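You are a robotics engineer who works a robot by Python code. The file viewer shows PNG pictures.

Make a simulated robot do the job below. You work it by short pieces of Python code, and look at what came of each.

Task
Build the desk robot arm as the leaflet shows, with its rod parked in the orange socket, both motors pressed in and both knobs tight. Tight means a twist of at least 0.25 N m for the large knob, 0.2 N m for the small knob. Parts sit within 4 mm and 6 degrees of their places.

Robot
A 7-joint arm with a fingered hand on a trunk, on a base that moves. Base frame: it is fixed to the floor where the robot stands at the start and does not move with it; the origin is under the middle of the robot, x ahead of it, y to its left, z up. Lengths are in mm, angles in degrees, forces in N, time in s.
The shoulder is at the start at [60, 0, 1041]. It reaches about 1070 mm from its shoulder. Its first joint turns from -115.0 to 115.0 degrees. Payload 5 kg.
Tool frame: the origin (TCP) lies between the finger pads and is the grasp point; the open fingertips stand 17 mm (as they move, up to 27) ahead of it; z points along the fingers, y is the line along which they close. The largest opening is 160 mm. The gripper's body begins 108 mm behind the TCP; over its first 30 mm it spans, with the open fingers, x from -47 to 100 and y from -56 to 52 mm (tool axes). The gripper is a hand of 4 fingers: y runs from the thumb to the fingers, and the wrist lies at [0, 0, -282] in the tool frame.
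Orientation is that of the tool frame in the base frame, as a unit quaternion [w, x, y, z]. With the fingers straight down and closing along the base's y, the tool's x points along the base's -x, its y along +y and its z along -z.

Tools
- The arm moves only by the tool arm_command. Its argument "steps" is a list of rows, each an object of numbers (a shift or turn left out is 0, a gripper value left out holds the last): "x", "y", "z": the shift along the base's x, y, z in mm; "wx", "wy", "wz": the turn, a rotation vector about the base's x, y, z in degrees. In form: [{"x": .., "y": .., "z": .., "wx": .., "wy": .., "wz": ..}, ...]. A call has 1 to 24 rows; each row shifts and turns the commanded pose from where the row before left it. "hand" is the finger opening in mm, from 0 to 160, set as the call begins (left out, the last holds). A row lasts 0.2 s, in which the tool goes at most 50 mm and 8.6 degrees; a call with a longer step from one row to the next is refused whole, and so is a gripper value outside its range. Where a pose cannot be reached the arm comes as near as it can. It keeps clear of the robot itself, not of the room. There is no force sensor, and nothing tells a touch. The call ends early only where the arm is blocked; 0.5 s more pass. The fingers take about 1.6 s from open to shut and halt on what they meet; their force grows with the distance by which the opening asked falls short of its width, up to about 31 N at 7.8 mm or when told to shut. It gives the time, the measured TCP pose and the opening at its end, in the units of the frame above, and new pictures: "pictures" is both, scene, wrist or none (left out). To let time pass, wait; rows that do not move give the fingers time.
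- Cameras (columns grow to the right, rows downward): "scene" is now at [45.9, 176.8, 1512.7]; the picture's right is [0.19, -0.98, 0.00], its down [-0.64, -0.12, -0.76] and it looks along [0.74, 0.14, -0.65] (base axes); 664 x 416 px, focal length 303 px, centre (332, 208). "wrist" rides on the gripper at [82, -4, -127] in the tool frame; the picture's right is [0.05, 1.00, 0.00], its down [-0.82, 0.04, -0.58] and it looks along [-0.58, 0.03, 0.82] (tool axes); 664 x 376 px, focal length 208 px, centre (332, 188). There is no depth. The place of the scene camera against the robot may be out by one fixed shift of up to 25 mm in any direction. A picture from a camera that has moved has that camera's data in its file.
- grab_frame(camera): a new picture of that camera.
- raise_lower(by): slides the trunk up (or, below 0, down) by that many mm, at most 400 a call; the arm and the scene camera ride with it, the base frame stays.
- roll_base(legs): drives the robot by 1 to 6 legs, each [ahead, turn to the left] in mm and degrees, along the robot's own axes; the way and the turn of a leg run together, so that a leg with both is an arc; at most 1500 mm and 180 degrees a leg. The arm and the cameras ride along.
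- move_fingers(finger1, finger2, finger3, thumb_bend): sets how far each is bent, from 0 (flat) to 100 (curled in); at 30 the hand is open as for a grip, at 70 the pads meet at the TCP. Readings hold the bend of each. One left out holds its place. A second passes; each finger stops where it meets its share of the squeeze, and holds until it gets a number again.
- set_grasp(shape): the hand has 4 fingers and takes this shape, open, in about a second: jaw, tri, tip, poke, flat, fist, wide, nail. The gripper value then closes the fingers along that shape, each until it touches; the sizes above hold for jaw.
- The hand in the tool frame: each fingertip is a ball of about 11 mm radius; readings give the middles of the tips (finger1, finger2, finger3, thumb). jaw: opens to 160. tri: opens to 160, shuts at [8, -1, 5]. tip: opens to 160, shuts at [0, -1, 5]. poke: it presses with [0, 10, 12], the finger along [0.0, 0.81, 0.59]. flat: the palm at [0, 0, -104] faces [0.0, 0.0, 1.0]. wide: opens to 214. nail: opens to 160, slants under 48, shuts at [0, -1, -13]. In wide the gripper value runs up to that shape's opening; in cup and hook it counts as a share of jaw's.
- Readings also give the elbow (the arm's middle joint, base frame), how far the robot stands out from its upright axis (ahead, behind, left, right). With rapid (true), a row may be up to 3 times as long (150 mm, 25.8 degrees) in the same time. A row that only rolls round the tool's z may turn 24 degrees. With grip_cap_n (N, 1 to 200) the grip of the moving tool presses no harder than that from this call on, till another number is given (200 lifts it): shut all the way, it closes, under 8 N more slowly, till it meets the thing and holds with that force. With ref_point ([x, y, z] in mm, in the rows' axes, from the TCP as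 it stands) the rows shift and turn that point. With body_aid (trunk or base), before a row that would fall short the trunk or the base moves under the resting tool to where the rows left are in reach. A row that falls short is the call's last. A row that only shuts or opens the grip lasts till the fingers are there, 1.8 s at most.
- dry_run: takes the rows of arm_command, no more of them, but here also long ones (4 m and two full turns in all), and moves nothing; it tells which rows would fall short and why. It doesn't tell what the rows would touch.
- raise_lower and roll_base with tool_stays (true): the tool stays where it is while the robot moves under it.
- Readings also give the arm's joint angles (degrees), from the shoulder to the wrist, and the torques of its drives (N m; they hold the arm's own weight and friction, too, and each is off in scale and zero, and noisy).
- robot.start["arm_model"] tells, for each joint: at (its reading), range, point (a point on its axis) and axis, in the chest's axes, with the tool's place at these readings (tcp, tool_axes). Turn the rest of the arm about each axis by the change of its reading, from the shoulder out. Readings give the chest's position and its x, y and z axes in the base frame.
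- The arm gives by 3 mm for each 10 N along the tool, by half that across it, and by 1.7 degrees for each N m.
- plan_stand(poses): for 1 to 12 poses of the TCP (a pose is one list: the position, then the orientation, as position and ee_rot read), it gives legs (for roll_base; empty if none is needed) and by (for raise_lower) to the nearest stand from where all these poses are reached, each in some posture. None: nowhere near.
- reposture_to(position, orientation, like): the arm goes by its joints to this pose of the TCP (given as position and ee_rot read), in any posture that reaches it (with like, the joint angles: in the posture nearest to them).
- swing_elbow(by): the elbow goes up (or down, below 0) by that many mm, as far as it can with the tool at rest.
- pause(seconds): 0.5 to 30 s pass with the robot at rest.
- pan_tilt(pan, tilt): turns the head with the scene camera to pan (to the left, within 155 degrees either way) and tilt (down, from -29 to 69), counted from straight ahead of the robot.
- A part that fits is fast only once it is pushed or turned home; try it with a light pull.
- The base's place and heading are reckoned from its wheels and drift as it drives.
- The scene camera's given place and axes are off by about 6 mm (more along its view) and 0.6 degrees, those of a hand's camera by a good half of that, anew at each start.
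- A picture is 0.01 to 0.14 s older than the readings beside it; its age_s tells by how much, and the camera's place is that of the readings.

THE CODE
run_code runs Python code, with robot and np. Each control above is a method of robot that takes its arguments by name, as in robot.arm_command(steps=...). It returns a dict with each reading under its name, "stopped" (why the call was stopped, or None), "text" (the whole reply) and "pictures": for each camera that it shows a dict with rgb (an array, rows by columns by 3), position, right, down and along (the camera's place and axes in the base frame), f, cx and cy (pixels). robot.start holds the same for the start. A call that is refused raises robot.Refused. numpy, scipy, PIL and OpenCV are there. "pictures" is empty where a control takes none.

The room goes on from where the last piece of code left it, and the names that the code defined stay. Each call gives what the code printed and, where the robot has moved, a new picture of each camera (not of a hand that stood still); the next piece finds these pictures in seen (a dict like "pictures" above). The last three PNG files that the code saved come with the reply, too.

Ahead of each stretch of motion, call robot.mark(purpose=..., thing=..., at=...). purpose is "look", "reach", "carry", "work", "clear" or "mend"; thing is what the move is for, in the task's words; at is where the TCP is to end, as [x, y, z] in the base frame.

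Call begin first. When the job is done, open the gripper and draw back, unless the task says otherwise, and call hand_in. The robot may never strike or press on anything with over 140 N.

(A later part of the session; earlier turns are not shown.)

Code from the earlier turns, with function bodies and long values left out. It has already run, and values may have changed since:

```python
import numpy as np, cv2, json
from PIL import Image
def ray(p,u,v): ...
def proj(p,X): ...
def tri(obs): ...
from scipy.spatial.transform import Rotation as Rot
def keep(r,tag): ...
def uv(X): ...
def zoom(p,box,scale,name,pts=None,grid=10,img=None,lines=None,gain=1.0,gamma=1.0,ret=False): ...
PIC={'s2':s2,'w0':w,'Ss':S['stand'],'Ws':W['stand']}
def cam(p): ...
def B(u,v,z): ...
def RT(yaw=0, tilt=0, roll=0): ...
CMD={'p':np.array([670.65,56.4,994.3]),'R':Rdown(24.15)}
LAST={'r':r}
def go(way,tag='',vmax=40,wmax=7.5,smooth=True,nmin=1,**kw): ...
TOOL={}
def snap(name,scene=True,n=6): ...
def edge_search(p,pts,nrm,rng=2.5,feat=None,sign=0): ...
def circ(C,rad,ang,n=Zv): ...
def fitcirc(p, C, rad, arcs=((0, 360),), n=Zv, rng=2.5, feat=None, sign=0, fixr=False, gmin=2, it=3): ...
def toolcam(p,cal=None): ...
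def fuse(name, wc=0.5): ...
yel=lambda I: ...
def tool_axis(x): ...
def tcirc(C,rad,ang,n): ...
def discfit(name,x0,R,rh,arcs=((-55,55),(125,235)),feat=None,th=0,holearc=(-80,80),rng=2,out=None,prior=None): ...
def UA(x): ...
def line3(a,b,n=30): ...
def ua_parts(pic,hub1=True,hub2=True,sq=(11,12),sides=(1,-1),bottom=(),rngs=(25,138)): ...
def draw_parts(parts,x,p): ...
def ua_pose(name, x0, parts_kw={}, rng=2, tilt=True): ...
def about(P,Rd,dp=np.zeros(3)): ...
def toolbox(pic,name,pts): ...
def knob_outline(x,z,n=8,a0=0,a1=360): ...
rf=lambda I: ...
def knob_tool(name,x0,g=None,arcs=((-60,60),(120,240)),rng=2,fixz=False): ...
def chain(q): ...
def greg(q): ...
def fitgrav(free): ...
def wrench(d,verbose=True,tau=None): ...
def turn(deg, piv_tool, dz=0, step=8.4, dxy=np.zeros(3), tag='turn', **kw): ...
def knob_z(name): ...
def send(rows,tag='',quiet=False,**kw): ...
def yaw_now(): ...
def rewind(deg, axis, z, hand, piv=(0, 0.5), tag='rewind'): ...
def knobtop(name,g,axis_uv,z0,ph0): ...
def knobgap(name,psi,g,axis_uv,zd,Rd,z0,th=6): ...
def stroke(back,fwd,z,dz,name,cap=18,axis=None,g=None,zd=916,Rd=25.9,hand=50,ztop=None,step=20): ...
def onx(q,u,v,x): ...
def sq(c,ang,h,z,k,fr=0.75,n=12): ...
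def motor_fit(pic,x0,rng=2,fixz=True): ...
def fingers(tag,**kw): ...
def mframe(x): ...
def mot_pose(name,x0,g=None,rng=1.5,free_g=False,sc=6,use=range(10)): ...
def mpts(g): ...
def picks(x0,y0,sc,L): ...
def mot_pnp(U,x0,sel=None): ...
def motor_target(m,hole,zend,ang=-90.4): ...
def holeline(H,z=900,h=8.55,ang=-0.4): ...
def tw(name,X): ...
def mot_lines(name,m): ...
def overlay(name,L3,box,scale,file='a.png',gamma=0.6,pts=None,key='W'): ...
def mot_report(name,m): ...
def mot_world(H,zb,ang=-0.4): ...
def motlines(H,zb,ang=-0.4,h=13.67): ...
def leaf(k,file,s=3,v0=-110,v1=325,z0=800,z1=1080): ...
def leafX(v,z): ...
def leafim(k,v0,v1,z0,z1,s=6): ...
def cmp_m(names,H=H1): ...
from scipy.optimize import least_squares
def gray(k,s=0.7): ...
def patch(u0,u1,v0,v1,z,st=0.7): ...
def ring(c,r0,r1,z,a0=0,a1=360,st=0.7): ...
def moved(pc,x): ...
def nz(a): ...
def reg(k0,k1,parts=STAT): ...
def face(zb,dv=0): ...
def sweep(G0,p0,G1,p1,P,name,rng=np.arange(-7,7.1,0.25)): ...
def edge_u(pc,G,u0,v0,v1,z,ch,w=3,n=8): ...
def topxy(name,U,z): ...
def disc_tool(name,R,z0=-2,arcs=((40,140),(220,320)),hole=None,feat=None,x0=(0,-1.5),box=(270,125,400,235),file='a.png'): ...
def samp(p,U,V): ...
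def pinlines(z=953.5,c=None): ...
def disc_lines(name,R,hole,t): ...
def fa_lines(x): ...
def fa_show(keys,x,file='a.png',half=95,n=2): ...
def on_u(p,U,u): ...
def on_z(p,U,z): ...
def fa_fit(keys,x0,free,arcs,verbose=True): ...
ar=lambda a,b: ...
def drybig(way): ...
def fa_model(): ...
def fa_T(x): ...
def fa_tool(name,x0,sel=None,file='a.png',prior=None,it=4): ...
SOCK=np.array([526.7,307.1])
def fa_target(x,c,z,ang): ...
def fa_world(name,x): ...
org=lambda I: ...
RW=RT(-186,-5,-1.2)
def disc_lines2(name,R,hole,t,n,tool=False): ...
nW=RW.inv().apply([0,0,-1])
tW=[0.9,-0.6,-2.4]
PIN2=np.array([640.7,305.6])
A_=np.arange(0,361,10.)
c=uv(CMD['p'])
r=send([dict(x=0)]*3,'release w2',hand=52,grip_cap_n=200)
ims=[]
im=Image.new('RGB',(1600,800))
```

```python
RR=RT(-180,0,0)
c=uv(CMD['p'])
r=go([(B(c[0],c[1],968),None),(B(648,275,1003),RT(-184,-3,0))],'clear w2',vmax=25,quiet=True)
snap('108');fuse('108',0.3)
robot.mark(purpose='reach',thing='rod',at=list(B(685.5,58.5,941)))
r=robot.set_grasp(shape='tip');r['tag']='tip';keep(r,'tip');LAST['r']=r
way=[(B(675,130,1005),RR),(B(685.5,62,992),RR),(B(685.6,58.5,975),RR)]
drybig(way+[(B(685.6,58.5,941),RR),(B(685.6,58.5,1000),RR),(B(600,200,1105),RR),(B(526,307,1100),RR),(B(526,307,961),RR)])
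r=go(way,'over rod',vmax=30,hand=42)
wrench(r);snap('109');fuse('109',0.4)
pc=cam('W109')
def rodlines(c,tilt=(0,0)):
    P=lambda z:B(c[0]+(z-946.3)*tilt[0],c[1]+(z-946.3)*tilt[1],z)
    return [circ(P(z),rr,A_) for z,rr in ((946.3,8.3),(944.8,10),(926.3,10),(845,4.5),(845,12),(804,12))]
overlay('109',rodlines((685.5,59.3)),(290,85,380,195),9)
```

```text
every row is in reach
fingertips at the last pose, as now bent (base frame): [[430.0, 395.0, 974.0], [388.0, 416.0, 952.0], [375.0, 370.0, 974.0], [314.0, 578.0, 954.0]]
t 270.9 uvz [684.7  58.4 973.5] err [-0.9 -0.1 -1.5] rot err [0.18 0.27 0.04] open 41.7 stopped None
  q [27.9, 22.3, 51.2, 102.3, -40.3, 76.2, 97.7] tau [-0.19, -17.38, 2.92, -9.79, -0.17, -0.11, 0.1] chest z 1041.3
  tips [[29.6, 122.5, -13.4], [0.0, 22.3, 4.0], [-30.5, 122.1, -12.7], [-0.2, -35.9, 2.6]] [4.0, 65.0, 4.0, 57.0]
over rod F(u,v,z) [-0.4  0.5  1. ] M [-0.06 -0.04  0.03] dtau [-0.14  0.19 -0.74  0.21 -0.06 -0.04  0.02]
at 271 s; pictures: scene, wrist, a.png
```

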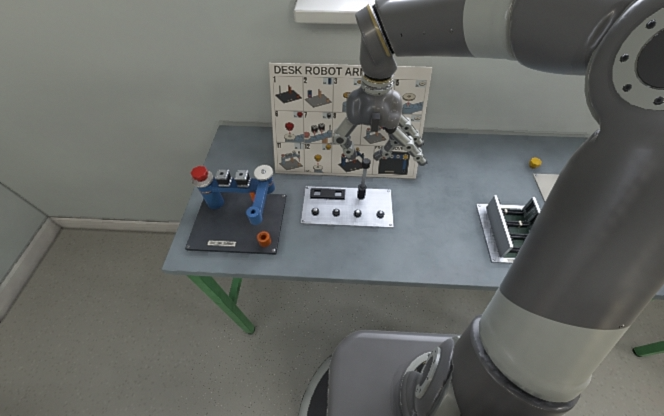

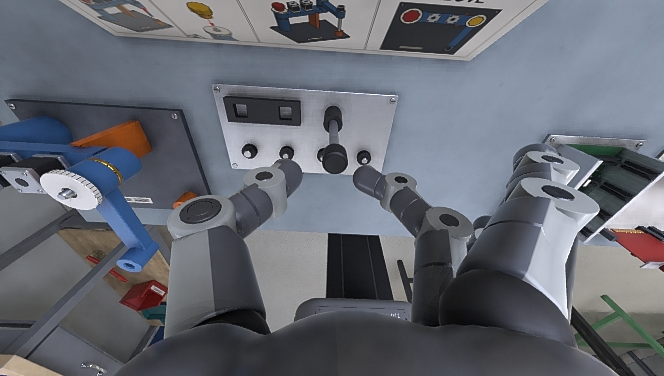

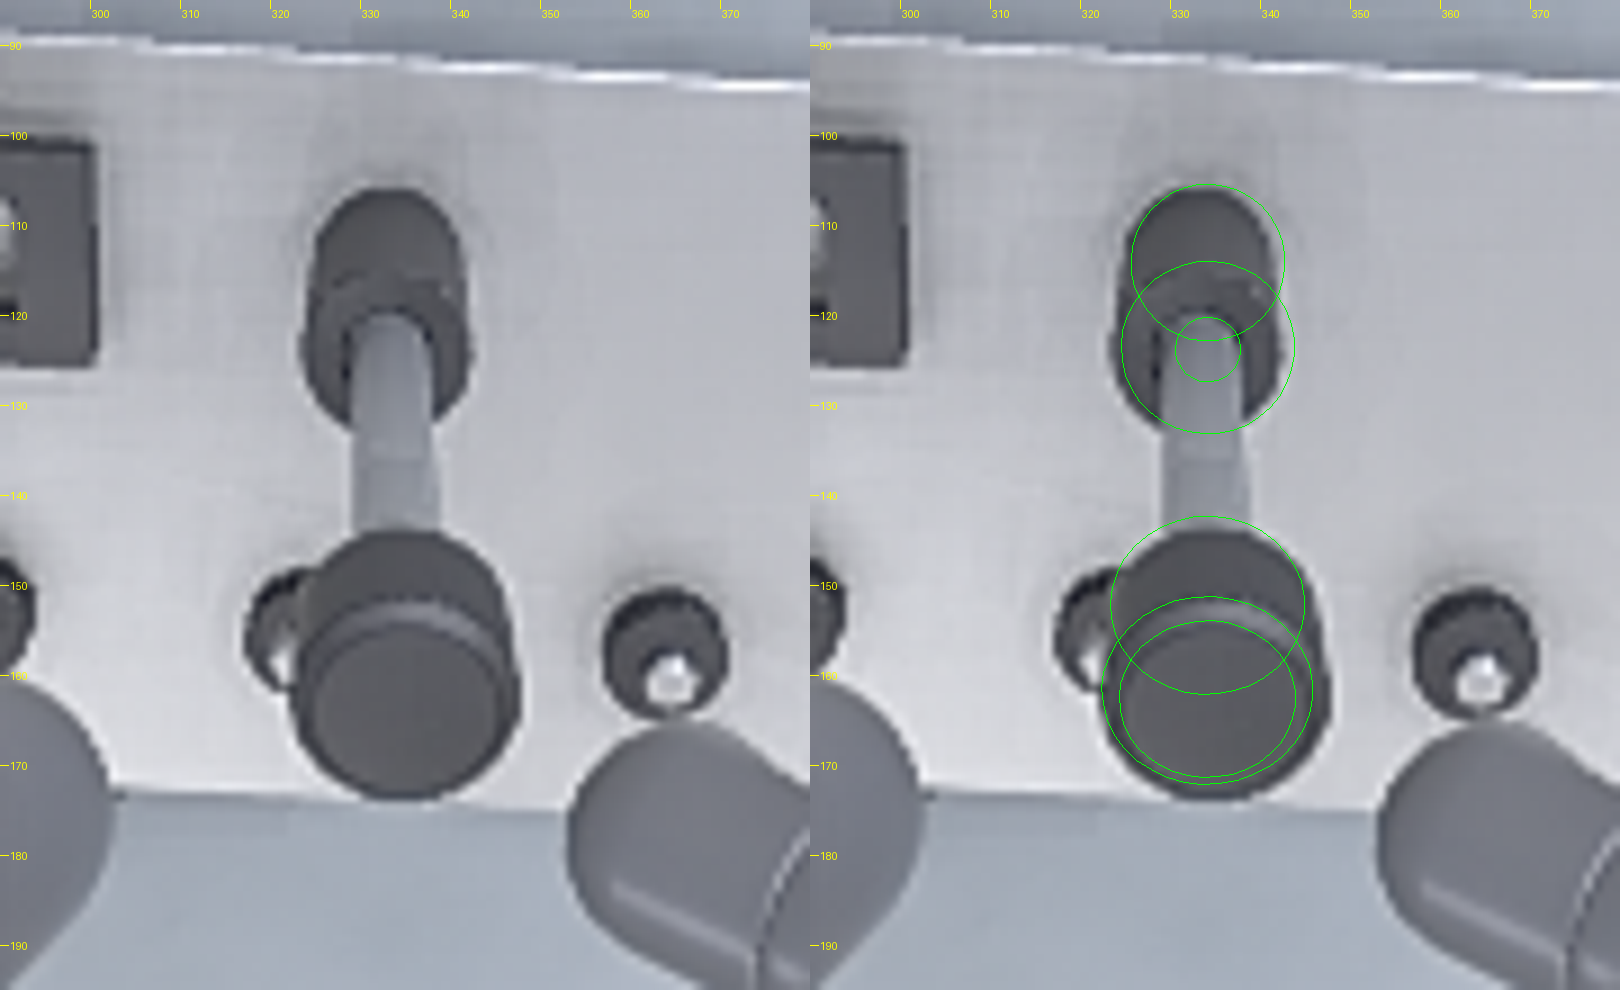

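```python
def head_fit(keys,x0):
    x=np.array(x0,float)
    for it in range(4):
        obs=[]
        for k,(a0,a1) in keys.items():
            pc=cam(k);cp=uv(np.array(pc['position']));ang=np.degrees(np.arctan2(x[1]-cp[1],x[0]-cp[0]))+np.arange(a0,a1,5.)
            C_=B(x[0],x[1],x[2]);P=proj(pc,circ(C_,x[3],ang));T_=proj(pc,circ(C_,x[3],ang+1))-P;T_/=np.linalg.norm(T_,axis=1)[:,None];N=np.c_[T_[:,1],-T_[:,0]]
            d,g=edge_search(pc,P,N,(6 if k!='W109' else 2.5) if it<2 else 2);ok=(g>4)&(P[:,0]>3)
            obs.append((pc,ang[ok],(P+N*d[:,None])[ok],N[ok],pc['f']/((C_-pc['position'])@pc['along'])))
        f=lambda y:np.concatenate([((proj(pc,circ(B(*y[:3]),y[3],a))-E)*N).sum(1)/s for pc,a,E,N,s in obs])
        rr=least_squares(f,x,loss='cauchy',f_scale=0.3);x=rr.x
    print(np.round(x,2),np.round(np.median(np.abs(rr.fun))*1.48,2));return x
hx=head_fit({'W109':(-85,85),'W102':(-85,85),'W76':(0,360),'W77':(0,360)},[685,58.7,944.8,11])
pc=cam('W109');C_,rad,rms,E=fitcirc(pc,B(*hx[:3]),hx[3],arcs=((95,265),),fixr=True);print(uv(C_),rms,'tcp-cmd',uv(TOOL['109']['fp'])-uv(TOOL['109']['cp']))
for k in ['W76','W77']:
    C2,rad,rms,E=fitcirc(cam(k),B(*hx[:3]),hx[3],rng=4);print(k,uv(C2),rad,rms)
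```

```text
[685.75  58.62 947.81  10.69] 0.31
[686.   58.7 947.8] 0.17372773757957205 tcp-cmd [-0.5  0.2 -1.1]
W76 [685.3  58.8 947.8] 10.83190476348458 0.18009826894291747
W77 [686.   58.5 947.8] 10.714349804452834 0.17678014747431864
at 271 s; pictures: none, as the robot has not moved
```

```python
r=go([(B(686.2,57.6,969),RR)],'rod open',vmax=3,hand=48,nmin=3)
t=np.array(r['fingertips'])
if t[1,1]>28 and t[3,1]<-30:
    r=go([(B(686.2,57.7,945.5),RR)],'at rod',vmax=10);wrench(r)
    snap('110',scene=False);fuse('110',0.4)
    pc=cam('W110');C_,rad,rms,E=fitcirc(pc,B(*hx[:3]),hx[3],arcs=((95,265),),fixr=True);print(uv(C_),rms,'in tool',TOOL['110']['fR'].inv().apply(C_-TOOL['110']['fp']))
    zoom(pc,(280,100,390,220),7,'a.png',gamma=0.7,lines=[proj(pc,circ(C_,hx[3],A_))])
```

```text
t 272.0 uvz [685.5  55.7 967.4] err [-0.7 -1.9 -1.6] rot err [0.18 0.27 0.04] open 47.8 stopped None
  q [27.8, 22.6, 51.0, 102.7, -40.3, 75.4, 98.1] tau [0.14, -17.74, 3.63, -9.87, -0.04, -0.14, 0.08] chest z 1041.2
  tips [[29.9, 124.0, -15.1], [0.2, 35.2, 5.8], [-30.2, 123.7, -15.3], [0.9, -37.3, 3.5]] [2.0, 58.0, 2.0, 58.0]
t 273.1 uvz [685.7  58.2 945.5] err [-0.5  0.5  0. ] rot err [0.06 0.25 0.15] open 47.8 stopped None
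  q [26.8, 24.2, 49.8, 104.4, -40.7, 71.9, 100.4] tau [-0.27, -18.47, 4.15, -9.24, -0.03, -0.14, 0.09] chest z 1041.2
  tips [[29.6, 125.6, -15.2], [0.2, 35.2, 5.8], [-30.2, 123.7, -15.3], [0.9, -37.3, 3.5]] [2.0, 58.0, 2.0, 58.0]
at rod F(u,v,z) [ 0.5 -0.5  0.4] M [0.03 0.16 0.01] dtau [-0.22 -0.27  0.25  0.42  0.08 -0.07  0.01]
[686.1  58.8 947.8] 0.1733569821313774 in tool [-0.08975944 -1.15396154 -2.52386129]
at 273 s; pictures: scene, wrist, a.png
```

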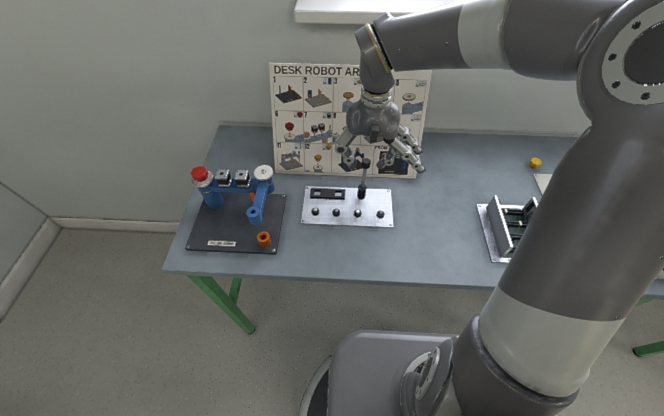

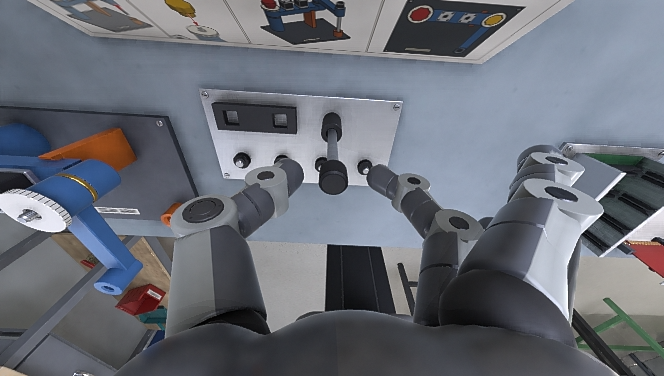

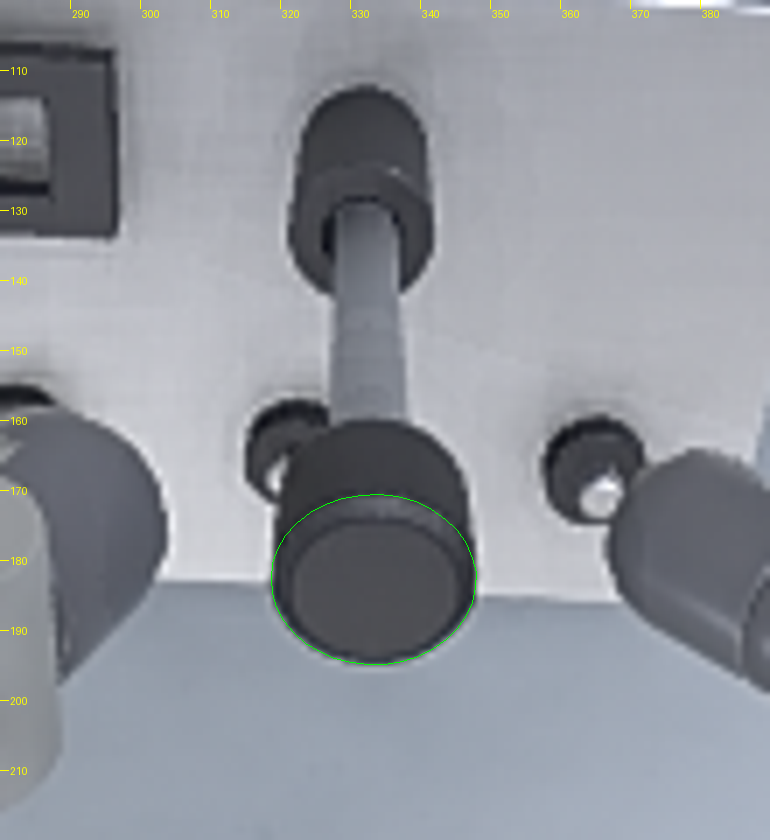

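```python
r=send([dict(x=0)]*3,'grip rod',hand=0,grip_cap_n=16);wrench(r)
snap('111',scene=False);fuse('111',0.4)
a=zoom(cam('W111'),(280,100,390,220),7,'',gamma=0.7,ret=True)
if r['opening']>12:
    robot.mark(purpose='carry',thing='rod',at=list(B(526,307,962)))
    r=go([(B(686.2,58.2,965),RR),(B(686.2,58.4,1005),RR)],'lift rod',vmax=13);wrench(r)
    snap('112');fuse('112',0.4)
    b=zoom(cam('W112'),(280,100,390,220),7,'',gamma=0.7,ret=True)
    im=Image.new('RGB',(a.width*2,a.height));im.paste(a,(0,0));im.paste(b,(a.width,0));im.save('a.png')
    zoom(cam('S112'),(335,110,395,215),9,'b.png',gamma=0.8)
else: a.save('a.png')
```

```text
t 275.4 uvz [685.4  58.1 945.6] err [-0.8  0.4  0.1] rot err [0.06 0.25 0.04] open 18.5 stopped None
  q [26.8, 24.1, 49.8, 104.4, -40.7, 71.9, 100.5] tau [-0.24, -18.48, 3.86, -10.0, -0.03, -0.06, 0.09] chest z 1041.2
  tips [[30.2, 104.7, -0.9], [0.6, 18.4, 6.1], [-29.5, 103.2, 0.5], [-0.5, -20.4, 3.2]] [19.0, 66.0, 20.0, 65.0]
grip rod F(u,v,z) [-0.1 -0.1 -0.8] M [-0.06 -0.04  0.02] dtau [-0.19 -0.31 -0.02 -0.33  0.09  0.01  0.01]
t 277.1 uvz [ 686.3   57.8 1003.5] err [ 0.1 -0.6 -1.5] rot err [0.2  0.16 0.04] open 18.6 stopped None
  q [27.5, 19.9, 50.4, 99.7, -39.2, 80.6, 94.0] tau [-0.41, -16.74, 2.82, -10.3, -0.21, 0.06, 0.03] chest z 1041.2
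  tips [[30.3, 95.5, 5.2], [0.6, 18.4, 6.1], [-29.9, 95.5, 3.9], [-0.5, -20.4, 3.2]] [27.0, 66.0, 27.0, 65.0]
lift rod F(u,v,z) [-0.   0.3  0.2] M [ 0.06 -0.14 -0.05] dtau [-0.36  0.42 -0.36  0.06 -0.1   0.14 -0.05]
at 277 s; pictures: scene, wrist, a.png, b.png
```

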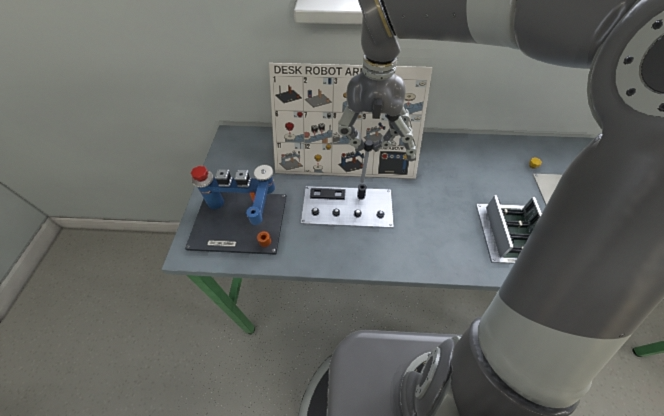

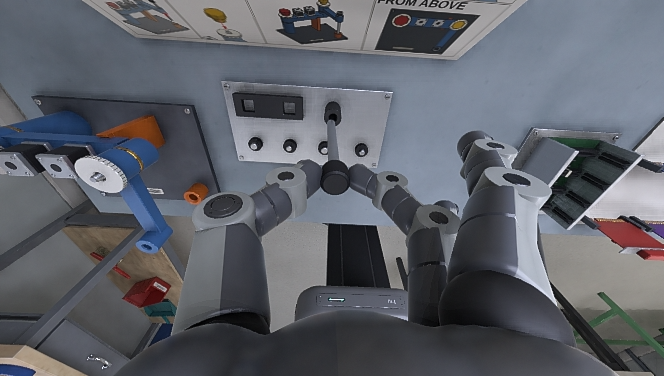

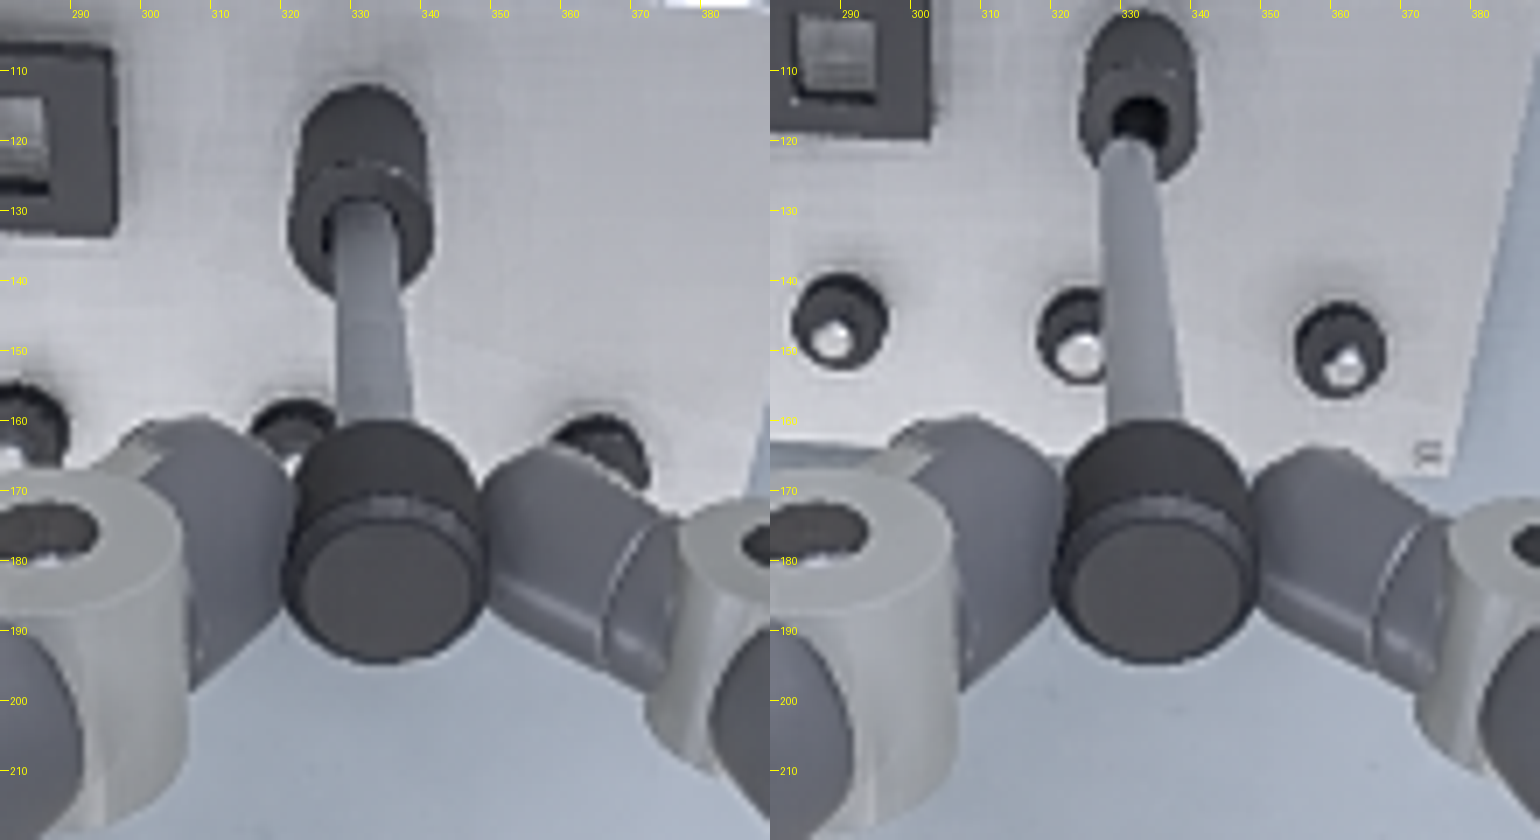

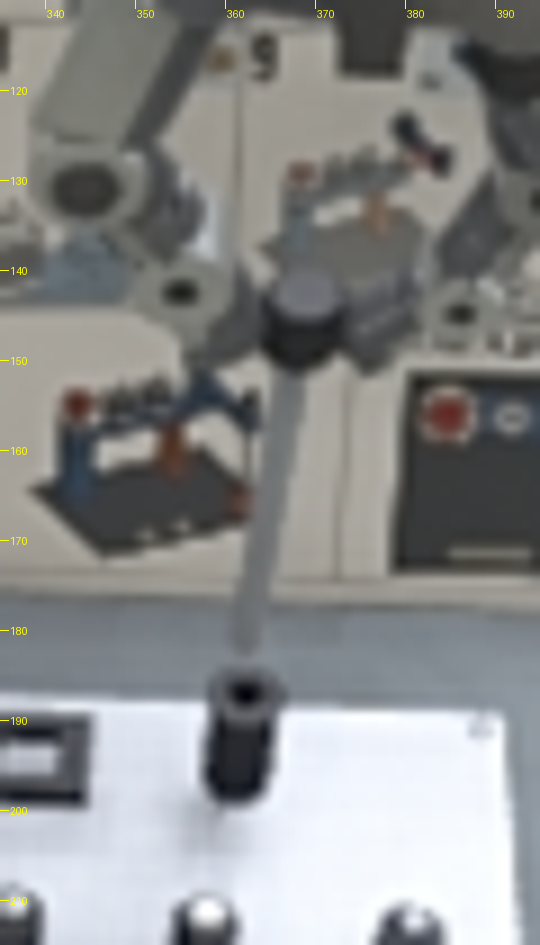

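```python
q=toolcam(PIC['W112'])
def on_tz(q,U,z):
    o,d=ray(q,*U);return o+d*(z-o[2])/d[2]
for z in (133,137,141): print(z,on_tz(q,(331.2,119.8),z)-[4.9,0,0])
X_,res=tri([(cam('W112'),331.1,123.3),(cam('S112'),361.7,182.5)]);print(uv(X_),res,TOOL['112']['fR'].inv().apply(X_-TOOL['112']['fp']))
print('holder top seen by scene',on_z(cam('S112'),(362.2,187.2),845),'by wrist',on_z(cam('W112'),(332.9,117),845))
hc=np.array([0,-0.35,-2.5])
# small hub
obs=[]
for n in ['100','101','105','107','108','109','110','112']:
    pc=cam('W'+n);x_=proj(pc,B(525.6,307.5,946)[None])[0];print(n,np.round(x_))
ims=[]
for n in ['101','107','108','110']:
    pc=cam('W'+n);x_=proj(pc,B(525.6,307.5,938)[None])[0];box=(int(x_[0])-25,int(x_[1])-25,int(x_[0])+25,int(x_[1])+25)
    ims.append(zoom(pc,box,9,'',gamma=0.6,ret=True,lines=[proj(pc,circ(B(525.6,307.5,946),rr,A_)) for rr in (13.7,6.3)]+[proj(pc,circ(B(525.6,307.5,914),13.7,A_))]))
im=Image.new('RGB',(450*4,450))
for i,a in enumerate(ims): im.paste(a,(i*450,0))
im.save('a.png')
```

```text
133 [ -0.41912669  -4.03026655 133.        ]
137 [ -1.63980118  -4.00465957 137.        ]
141 [ -2.86047567  -3.9790526  141.        ]
[684.6  63.3 866.8] [array([-0.5, -0.1]), array([0.2, 0. ])] [ -1.30854907  -4.53471538 137.49921298]
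holder top seen by scene [686.2  61.  845. ] by wrist [686.2  60.6 845. ]
100 [325. 251.]
101 [308. 204.]
105 [338. 266.]
107 [338. 283.]
108 [310. 241.]
109 [132. 265.]
110 [111. 288.]
112 [149. 247.]
at 277 s; pictures: a.png
```

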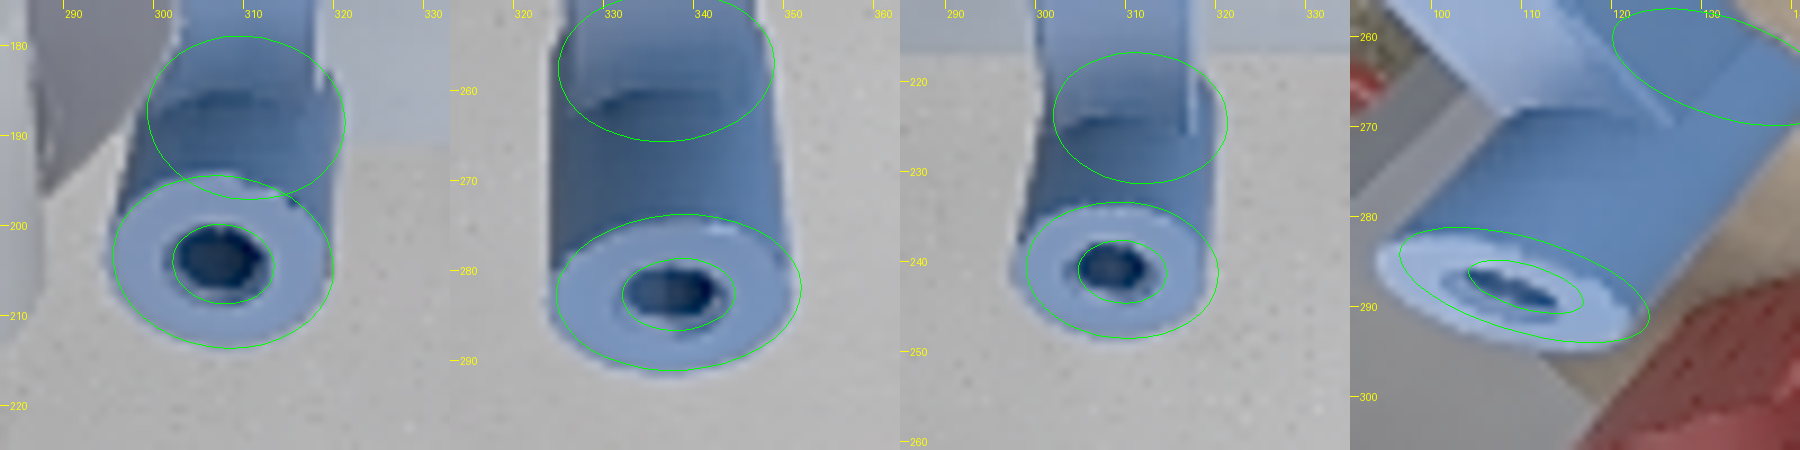

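```python
tipT=np.array([-1.5,-4.1,137.5]);ax=(tipT-hc)/np.linalg.norm(tipT-hc)
Rfix,_=Rot.align_vectors([[0,0,1]],[ax]);RRod=RR*Rfix
print(RRod.apply(ax))
HUB=np.array([525.7,308.6])
c=uv(B(*HUB,960)-RRod.apply(tipT))+[0.5,-0.2,1.2];print(c)
r=go([(B(672,80,1055),RR),(B(590,215,1108),RRod),(B(c[0]+4,c[1]-7,1112),RRod),(B(*c),RRod)],'rod over hub',vmax=26)
wrench(r);snap('113');fuse('113',0.3)
def rod_lines(name,tip):
    a=(tip-hc)/np.linalg.norm(tip-hc);e1=np.cross([0,1,0],a);e1/=np.linalg.norm(e1);e2=np.cross(a,e1);s=np.radians(np.arange(0,361,10))
    cc=lambda P,rr:P+rr*(np.outer(np.cos(s),e1)+np.outer(np.sin(s),e2))
    return [tw(name,cc(tip,4.9)),tw(name,cc(hc,10.7))]
print(uv(tw('113',tipT)),uv(tw('113',hc)))
hubl=lambda c:[circ(B(*c,946),rr,A_) for rr in (13.7,6.3)]
overlay('113',rod_lines('113',tipT)+hubl(HUB)+[circ(B(*SOCK,835.5),15,A_)],(305,85,365,200),9)
overlay('113',rod_lines('113',tipT)+hubl(HUB)+[circ(B(*SOCK,835.5),15,A_)],(215,140,290,255),8,file='b.png',key='S')
```

```text
[ 1.74968996e-18  1.86225951e-18 -1.00000000e+00]
[ 526.2  308.  1098.8]
t 280.5 uvz [ 526.7  307.6 1097.6] err [ 0.5 -0.4 -1.2] rot err [-0.03  0.12 -0.21] open 18.6 stopped None
  q [-0.1, 17.5, 60.5, 90.7, -46.6, 98.4, 121.8] tau [-0.15, -15.51, 3.61, -10.46, -0.03, -0.16, 0.06] chest z 1041.2
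  tips [[30.3, 95.5, 5.2], [0.6, 18.4, 6.1], [-29.9, 95.5, 3.9], [-0.5, -20.4, 3.2]] [27.0, 66.0, 27.0, 65.0]
rod over hub F(u,v,z) [ 0.7 -0.4  0.1] M [-0.05  0.21 -0.03] dtau [-0.1  -0.66  0.47  0.22  0.06 -0.14 -0.02]
[526.3 308.7 960.5] [ 526.6  308.7 1100.6]
at 280 s; pictures: scene, wrist, a.png, b.png
```

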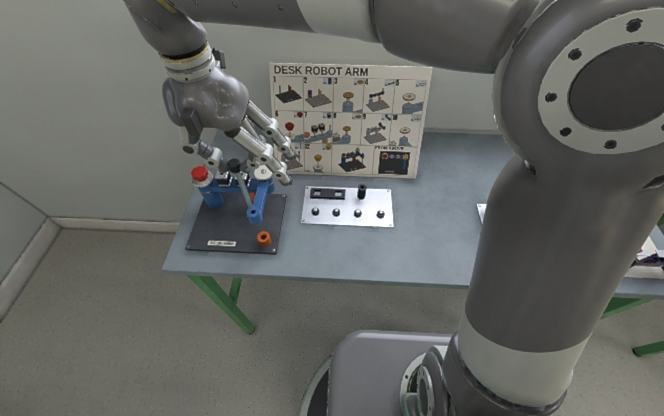

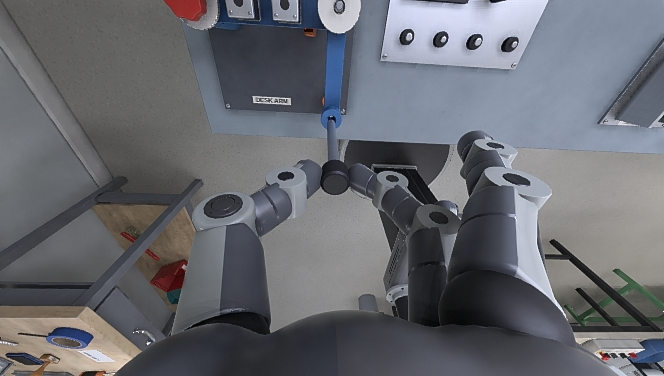

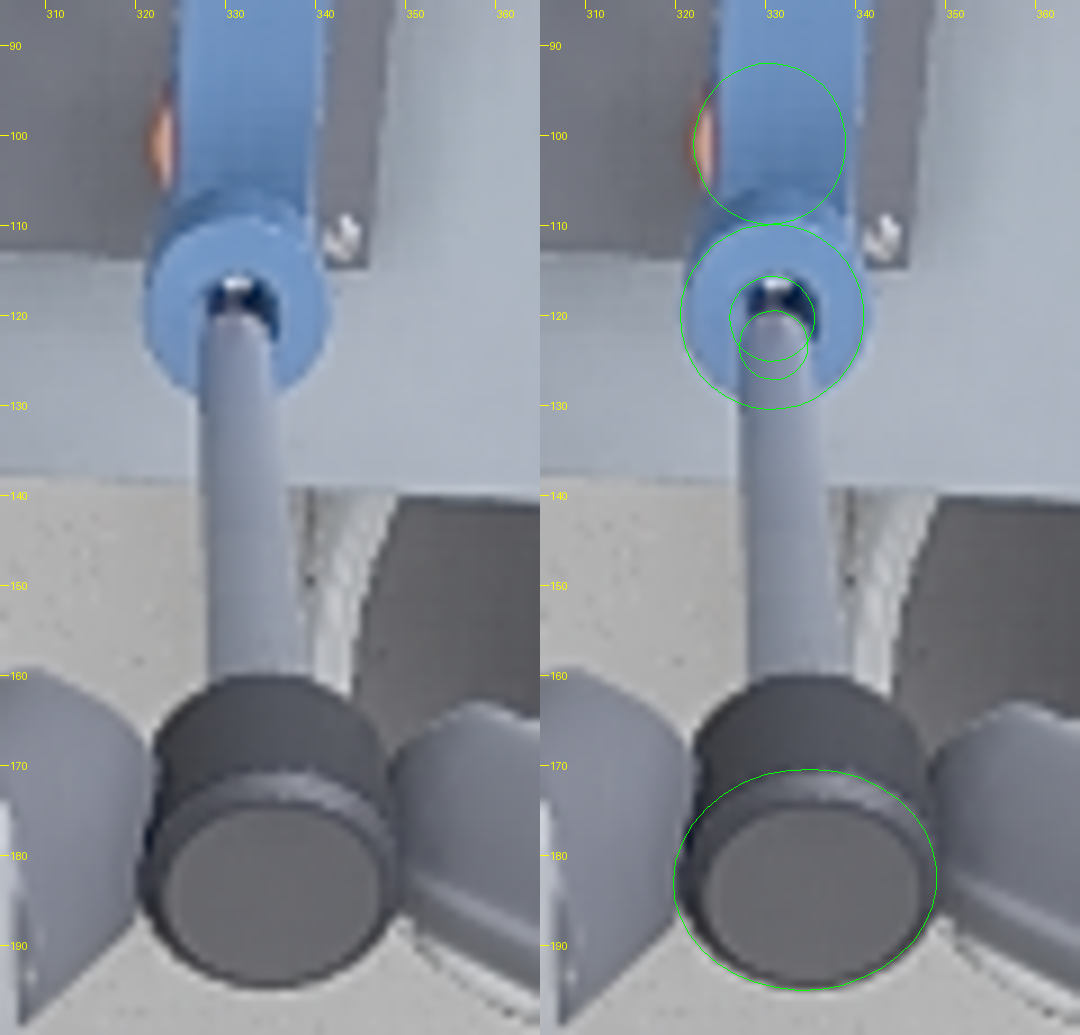

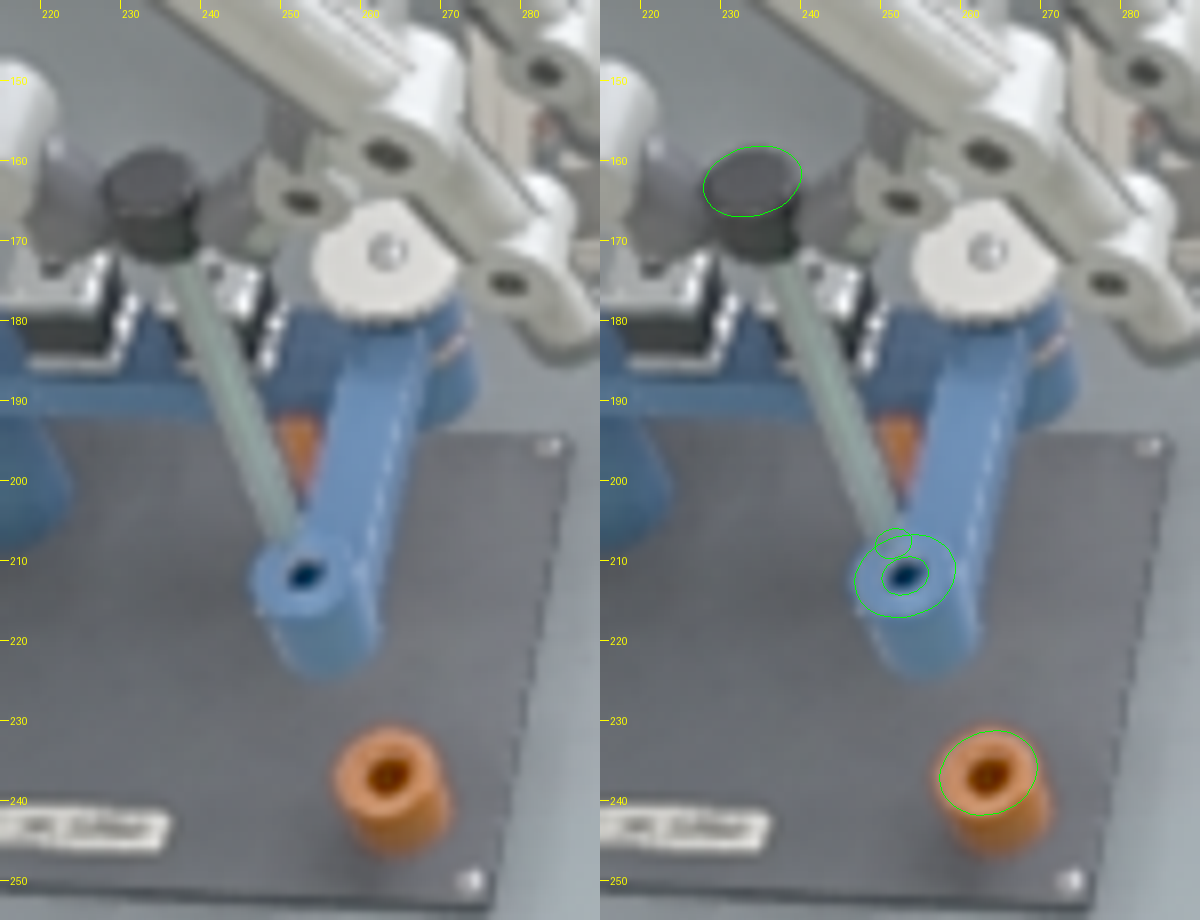

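```python
c=uv(CMD['p'])+[0.1,-0.7,0]
r=go([(B(c[0],c[1],c[2]-8),None),(B(c[0],c[1],c[2]-30),None)],'rod in hub',vmax=6)
wrench(r);snap('114');fuse('114',0.3)
print(uv(tw('114',tipT)),uv(tw('114',hc)))
overlay('114',rod_lines('114',tipT)+hubl((526.4,308)),(305,85,365,200),9)
overlay('114',rod_lines('114',tipT)+hubl(HUB)+[circ(B(*SOCK,835.5),15,A_)],(215,140,290,255),8,file='b.png',key='S')
```

```text
t 282.2 uvz [ 526.8  306.5 1067.4] err [ 0.5 -0.8 -1.4] rot err [-0.05  0.23 -0.21] open 18.6 stopped None
  q [0.1, 18.1, 59.9, 94.6, -44.9, 92.9, 124.7] tau [0.02, -14.99, 3.04, -10.44, 0.0, -0.05, 0.06] chest z 1041.2
  tips [[30.3, 95.5, 5.2], [0.6, 18.4, 6.1], [-29.9, 95.5, 3.9], [-0.5, -20.4, 3.2]] [27.0, 66.0, 27.0, 65.0]
rod in hub F(u,v,z) [-0.1  0.1  0.4] M [-0.11 -0.07 -0.01] dtau [ 0.07 -0.   -0.21  0.14  0.09 -0.04 -0.02]
[525.8 307.7 930. ] [ 526.4  307.5 1070. ]
at 282 s; pictures: scene, wrist, a.png, b.png
```

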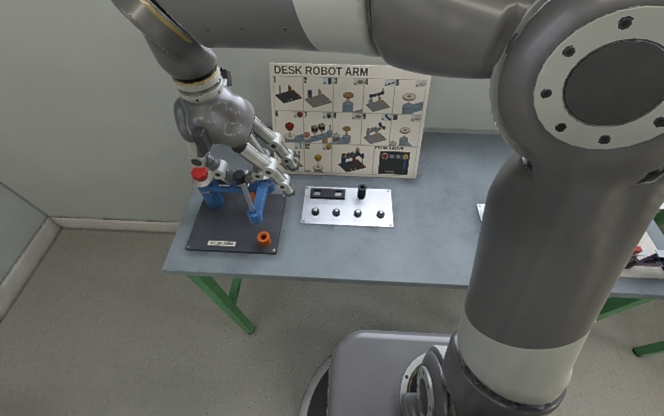

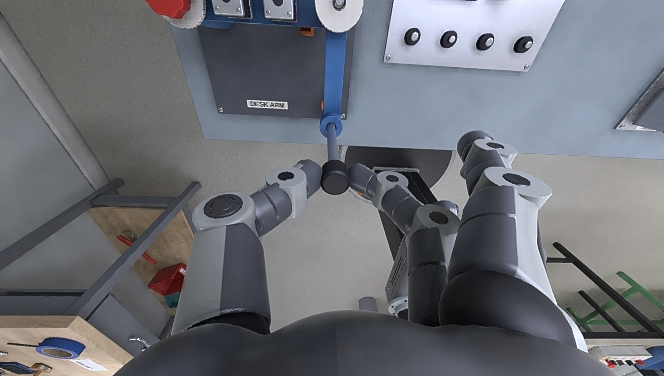

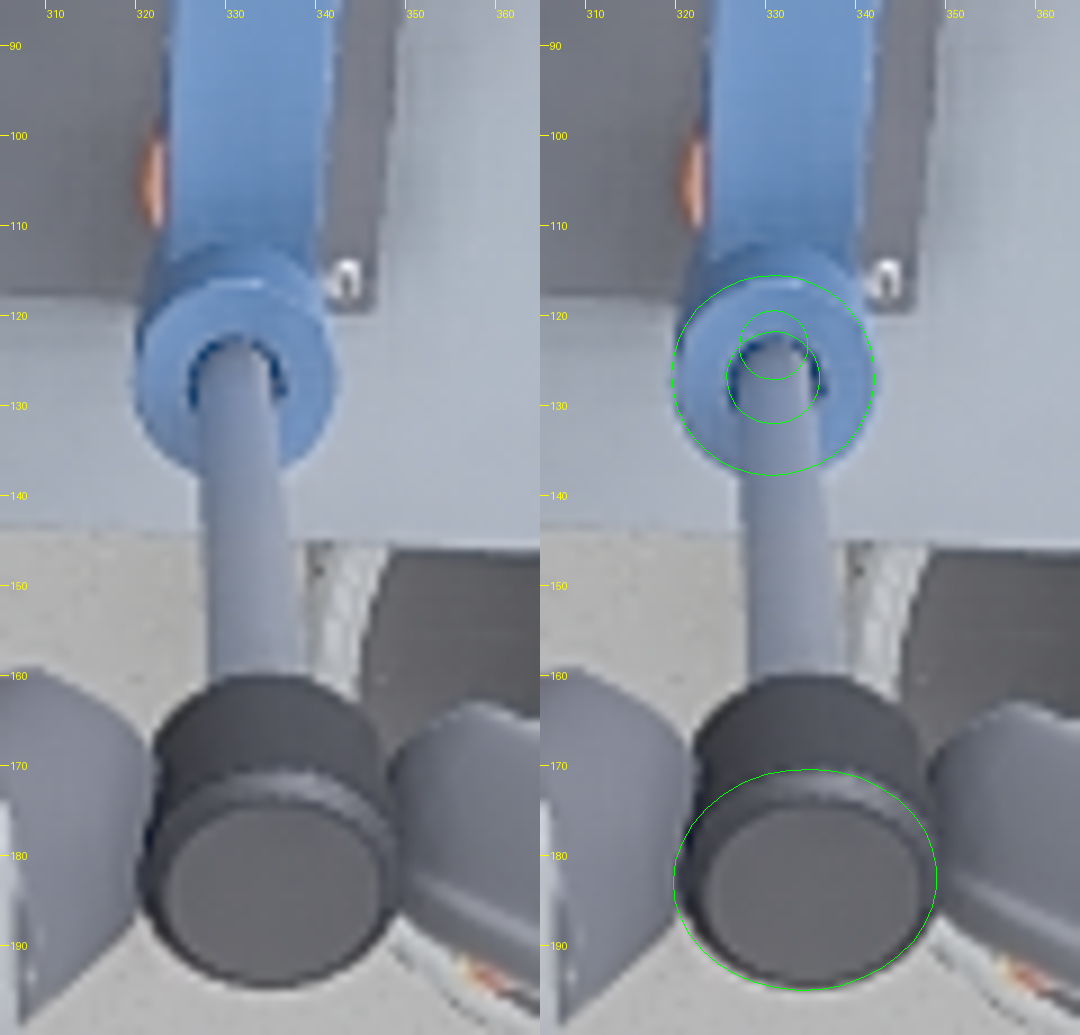

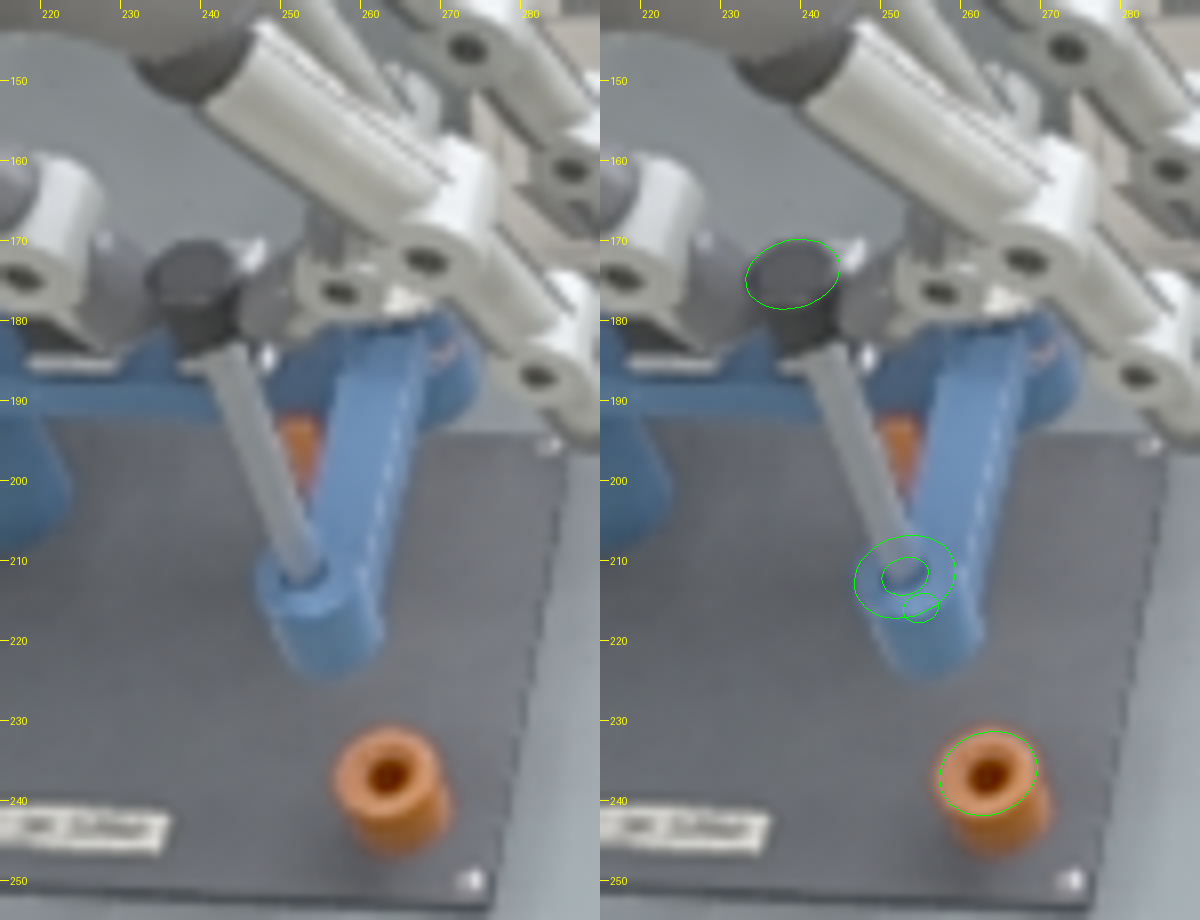

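```python
c=uv(CMD['p'])
r=go([(B(c[0],c[1]+0.2,c[2]-83),None)],'rod through',vmax=12)
wrench(r);snap('115');fuse('115',0.3)
print(uv(tw('115',tipT)),uv(tw('115',hc)))
overlay('115',rod_lines('115',tipT)+hubl((526.4,308))+[circ(B(*SOCK,835.5),15,A_)],(305,95,365,200),9)
overlay('115',rod_lines('115',tipT)+hubl(HUB)+[circ(B(*SOCK,835.5),15,A_)],(225,175,290,255),11,file='b.png',key='S')
```

```text
t 284.2 uvz [526.3 309.1 985.9] err [0.  1.6 0.1] rot err [-0.03  0.12 -0.21] open 18.7 stopped None
  q [-1.7, 22.6, 58.1, 102.6, -44.8, 79.9, 133.9] tau [0.4, -16.3, 3.36, -9.96, -0.08, -0.13, 0.16] chest z 1039.8
  tips [[30.3, 95.5, 5.2], [0.6, 18.4, 6.1], [-29.9, 95.5, 3.9], [-0.5, -20.4, 3.2]] [27.0, 66.0, 27.0, 65.0]
rod through F(u,v,z) [-0.9  0.1  0.7] M [-0.16 -0.14  0.09] dtau [ 0.45  0.   -0.71 -0.06  0.02 -0.14  0.08]
[525.6 308.9 848.4] [526.  308.9 988.5]
at 284 s; pictures: scene, wrist, a.png, b.png
```

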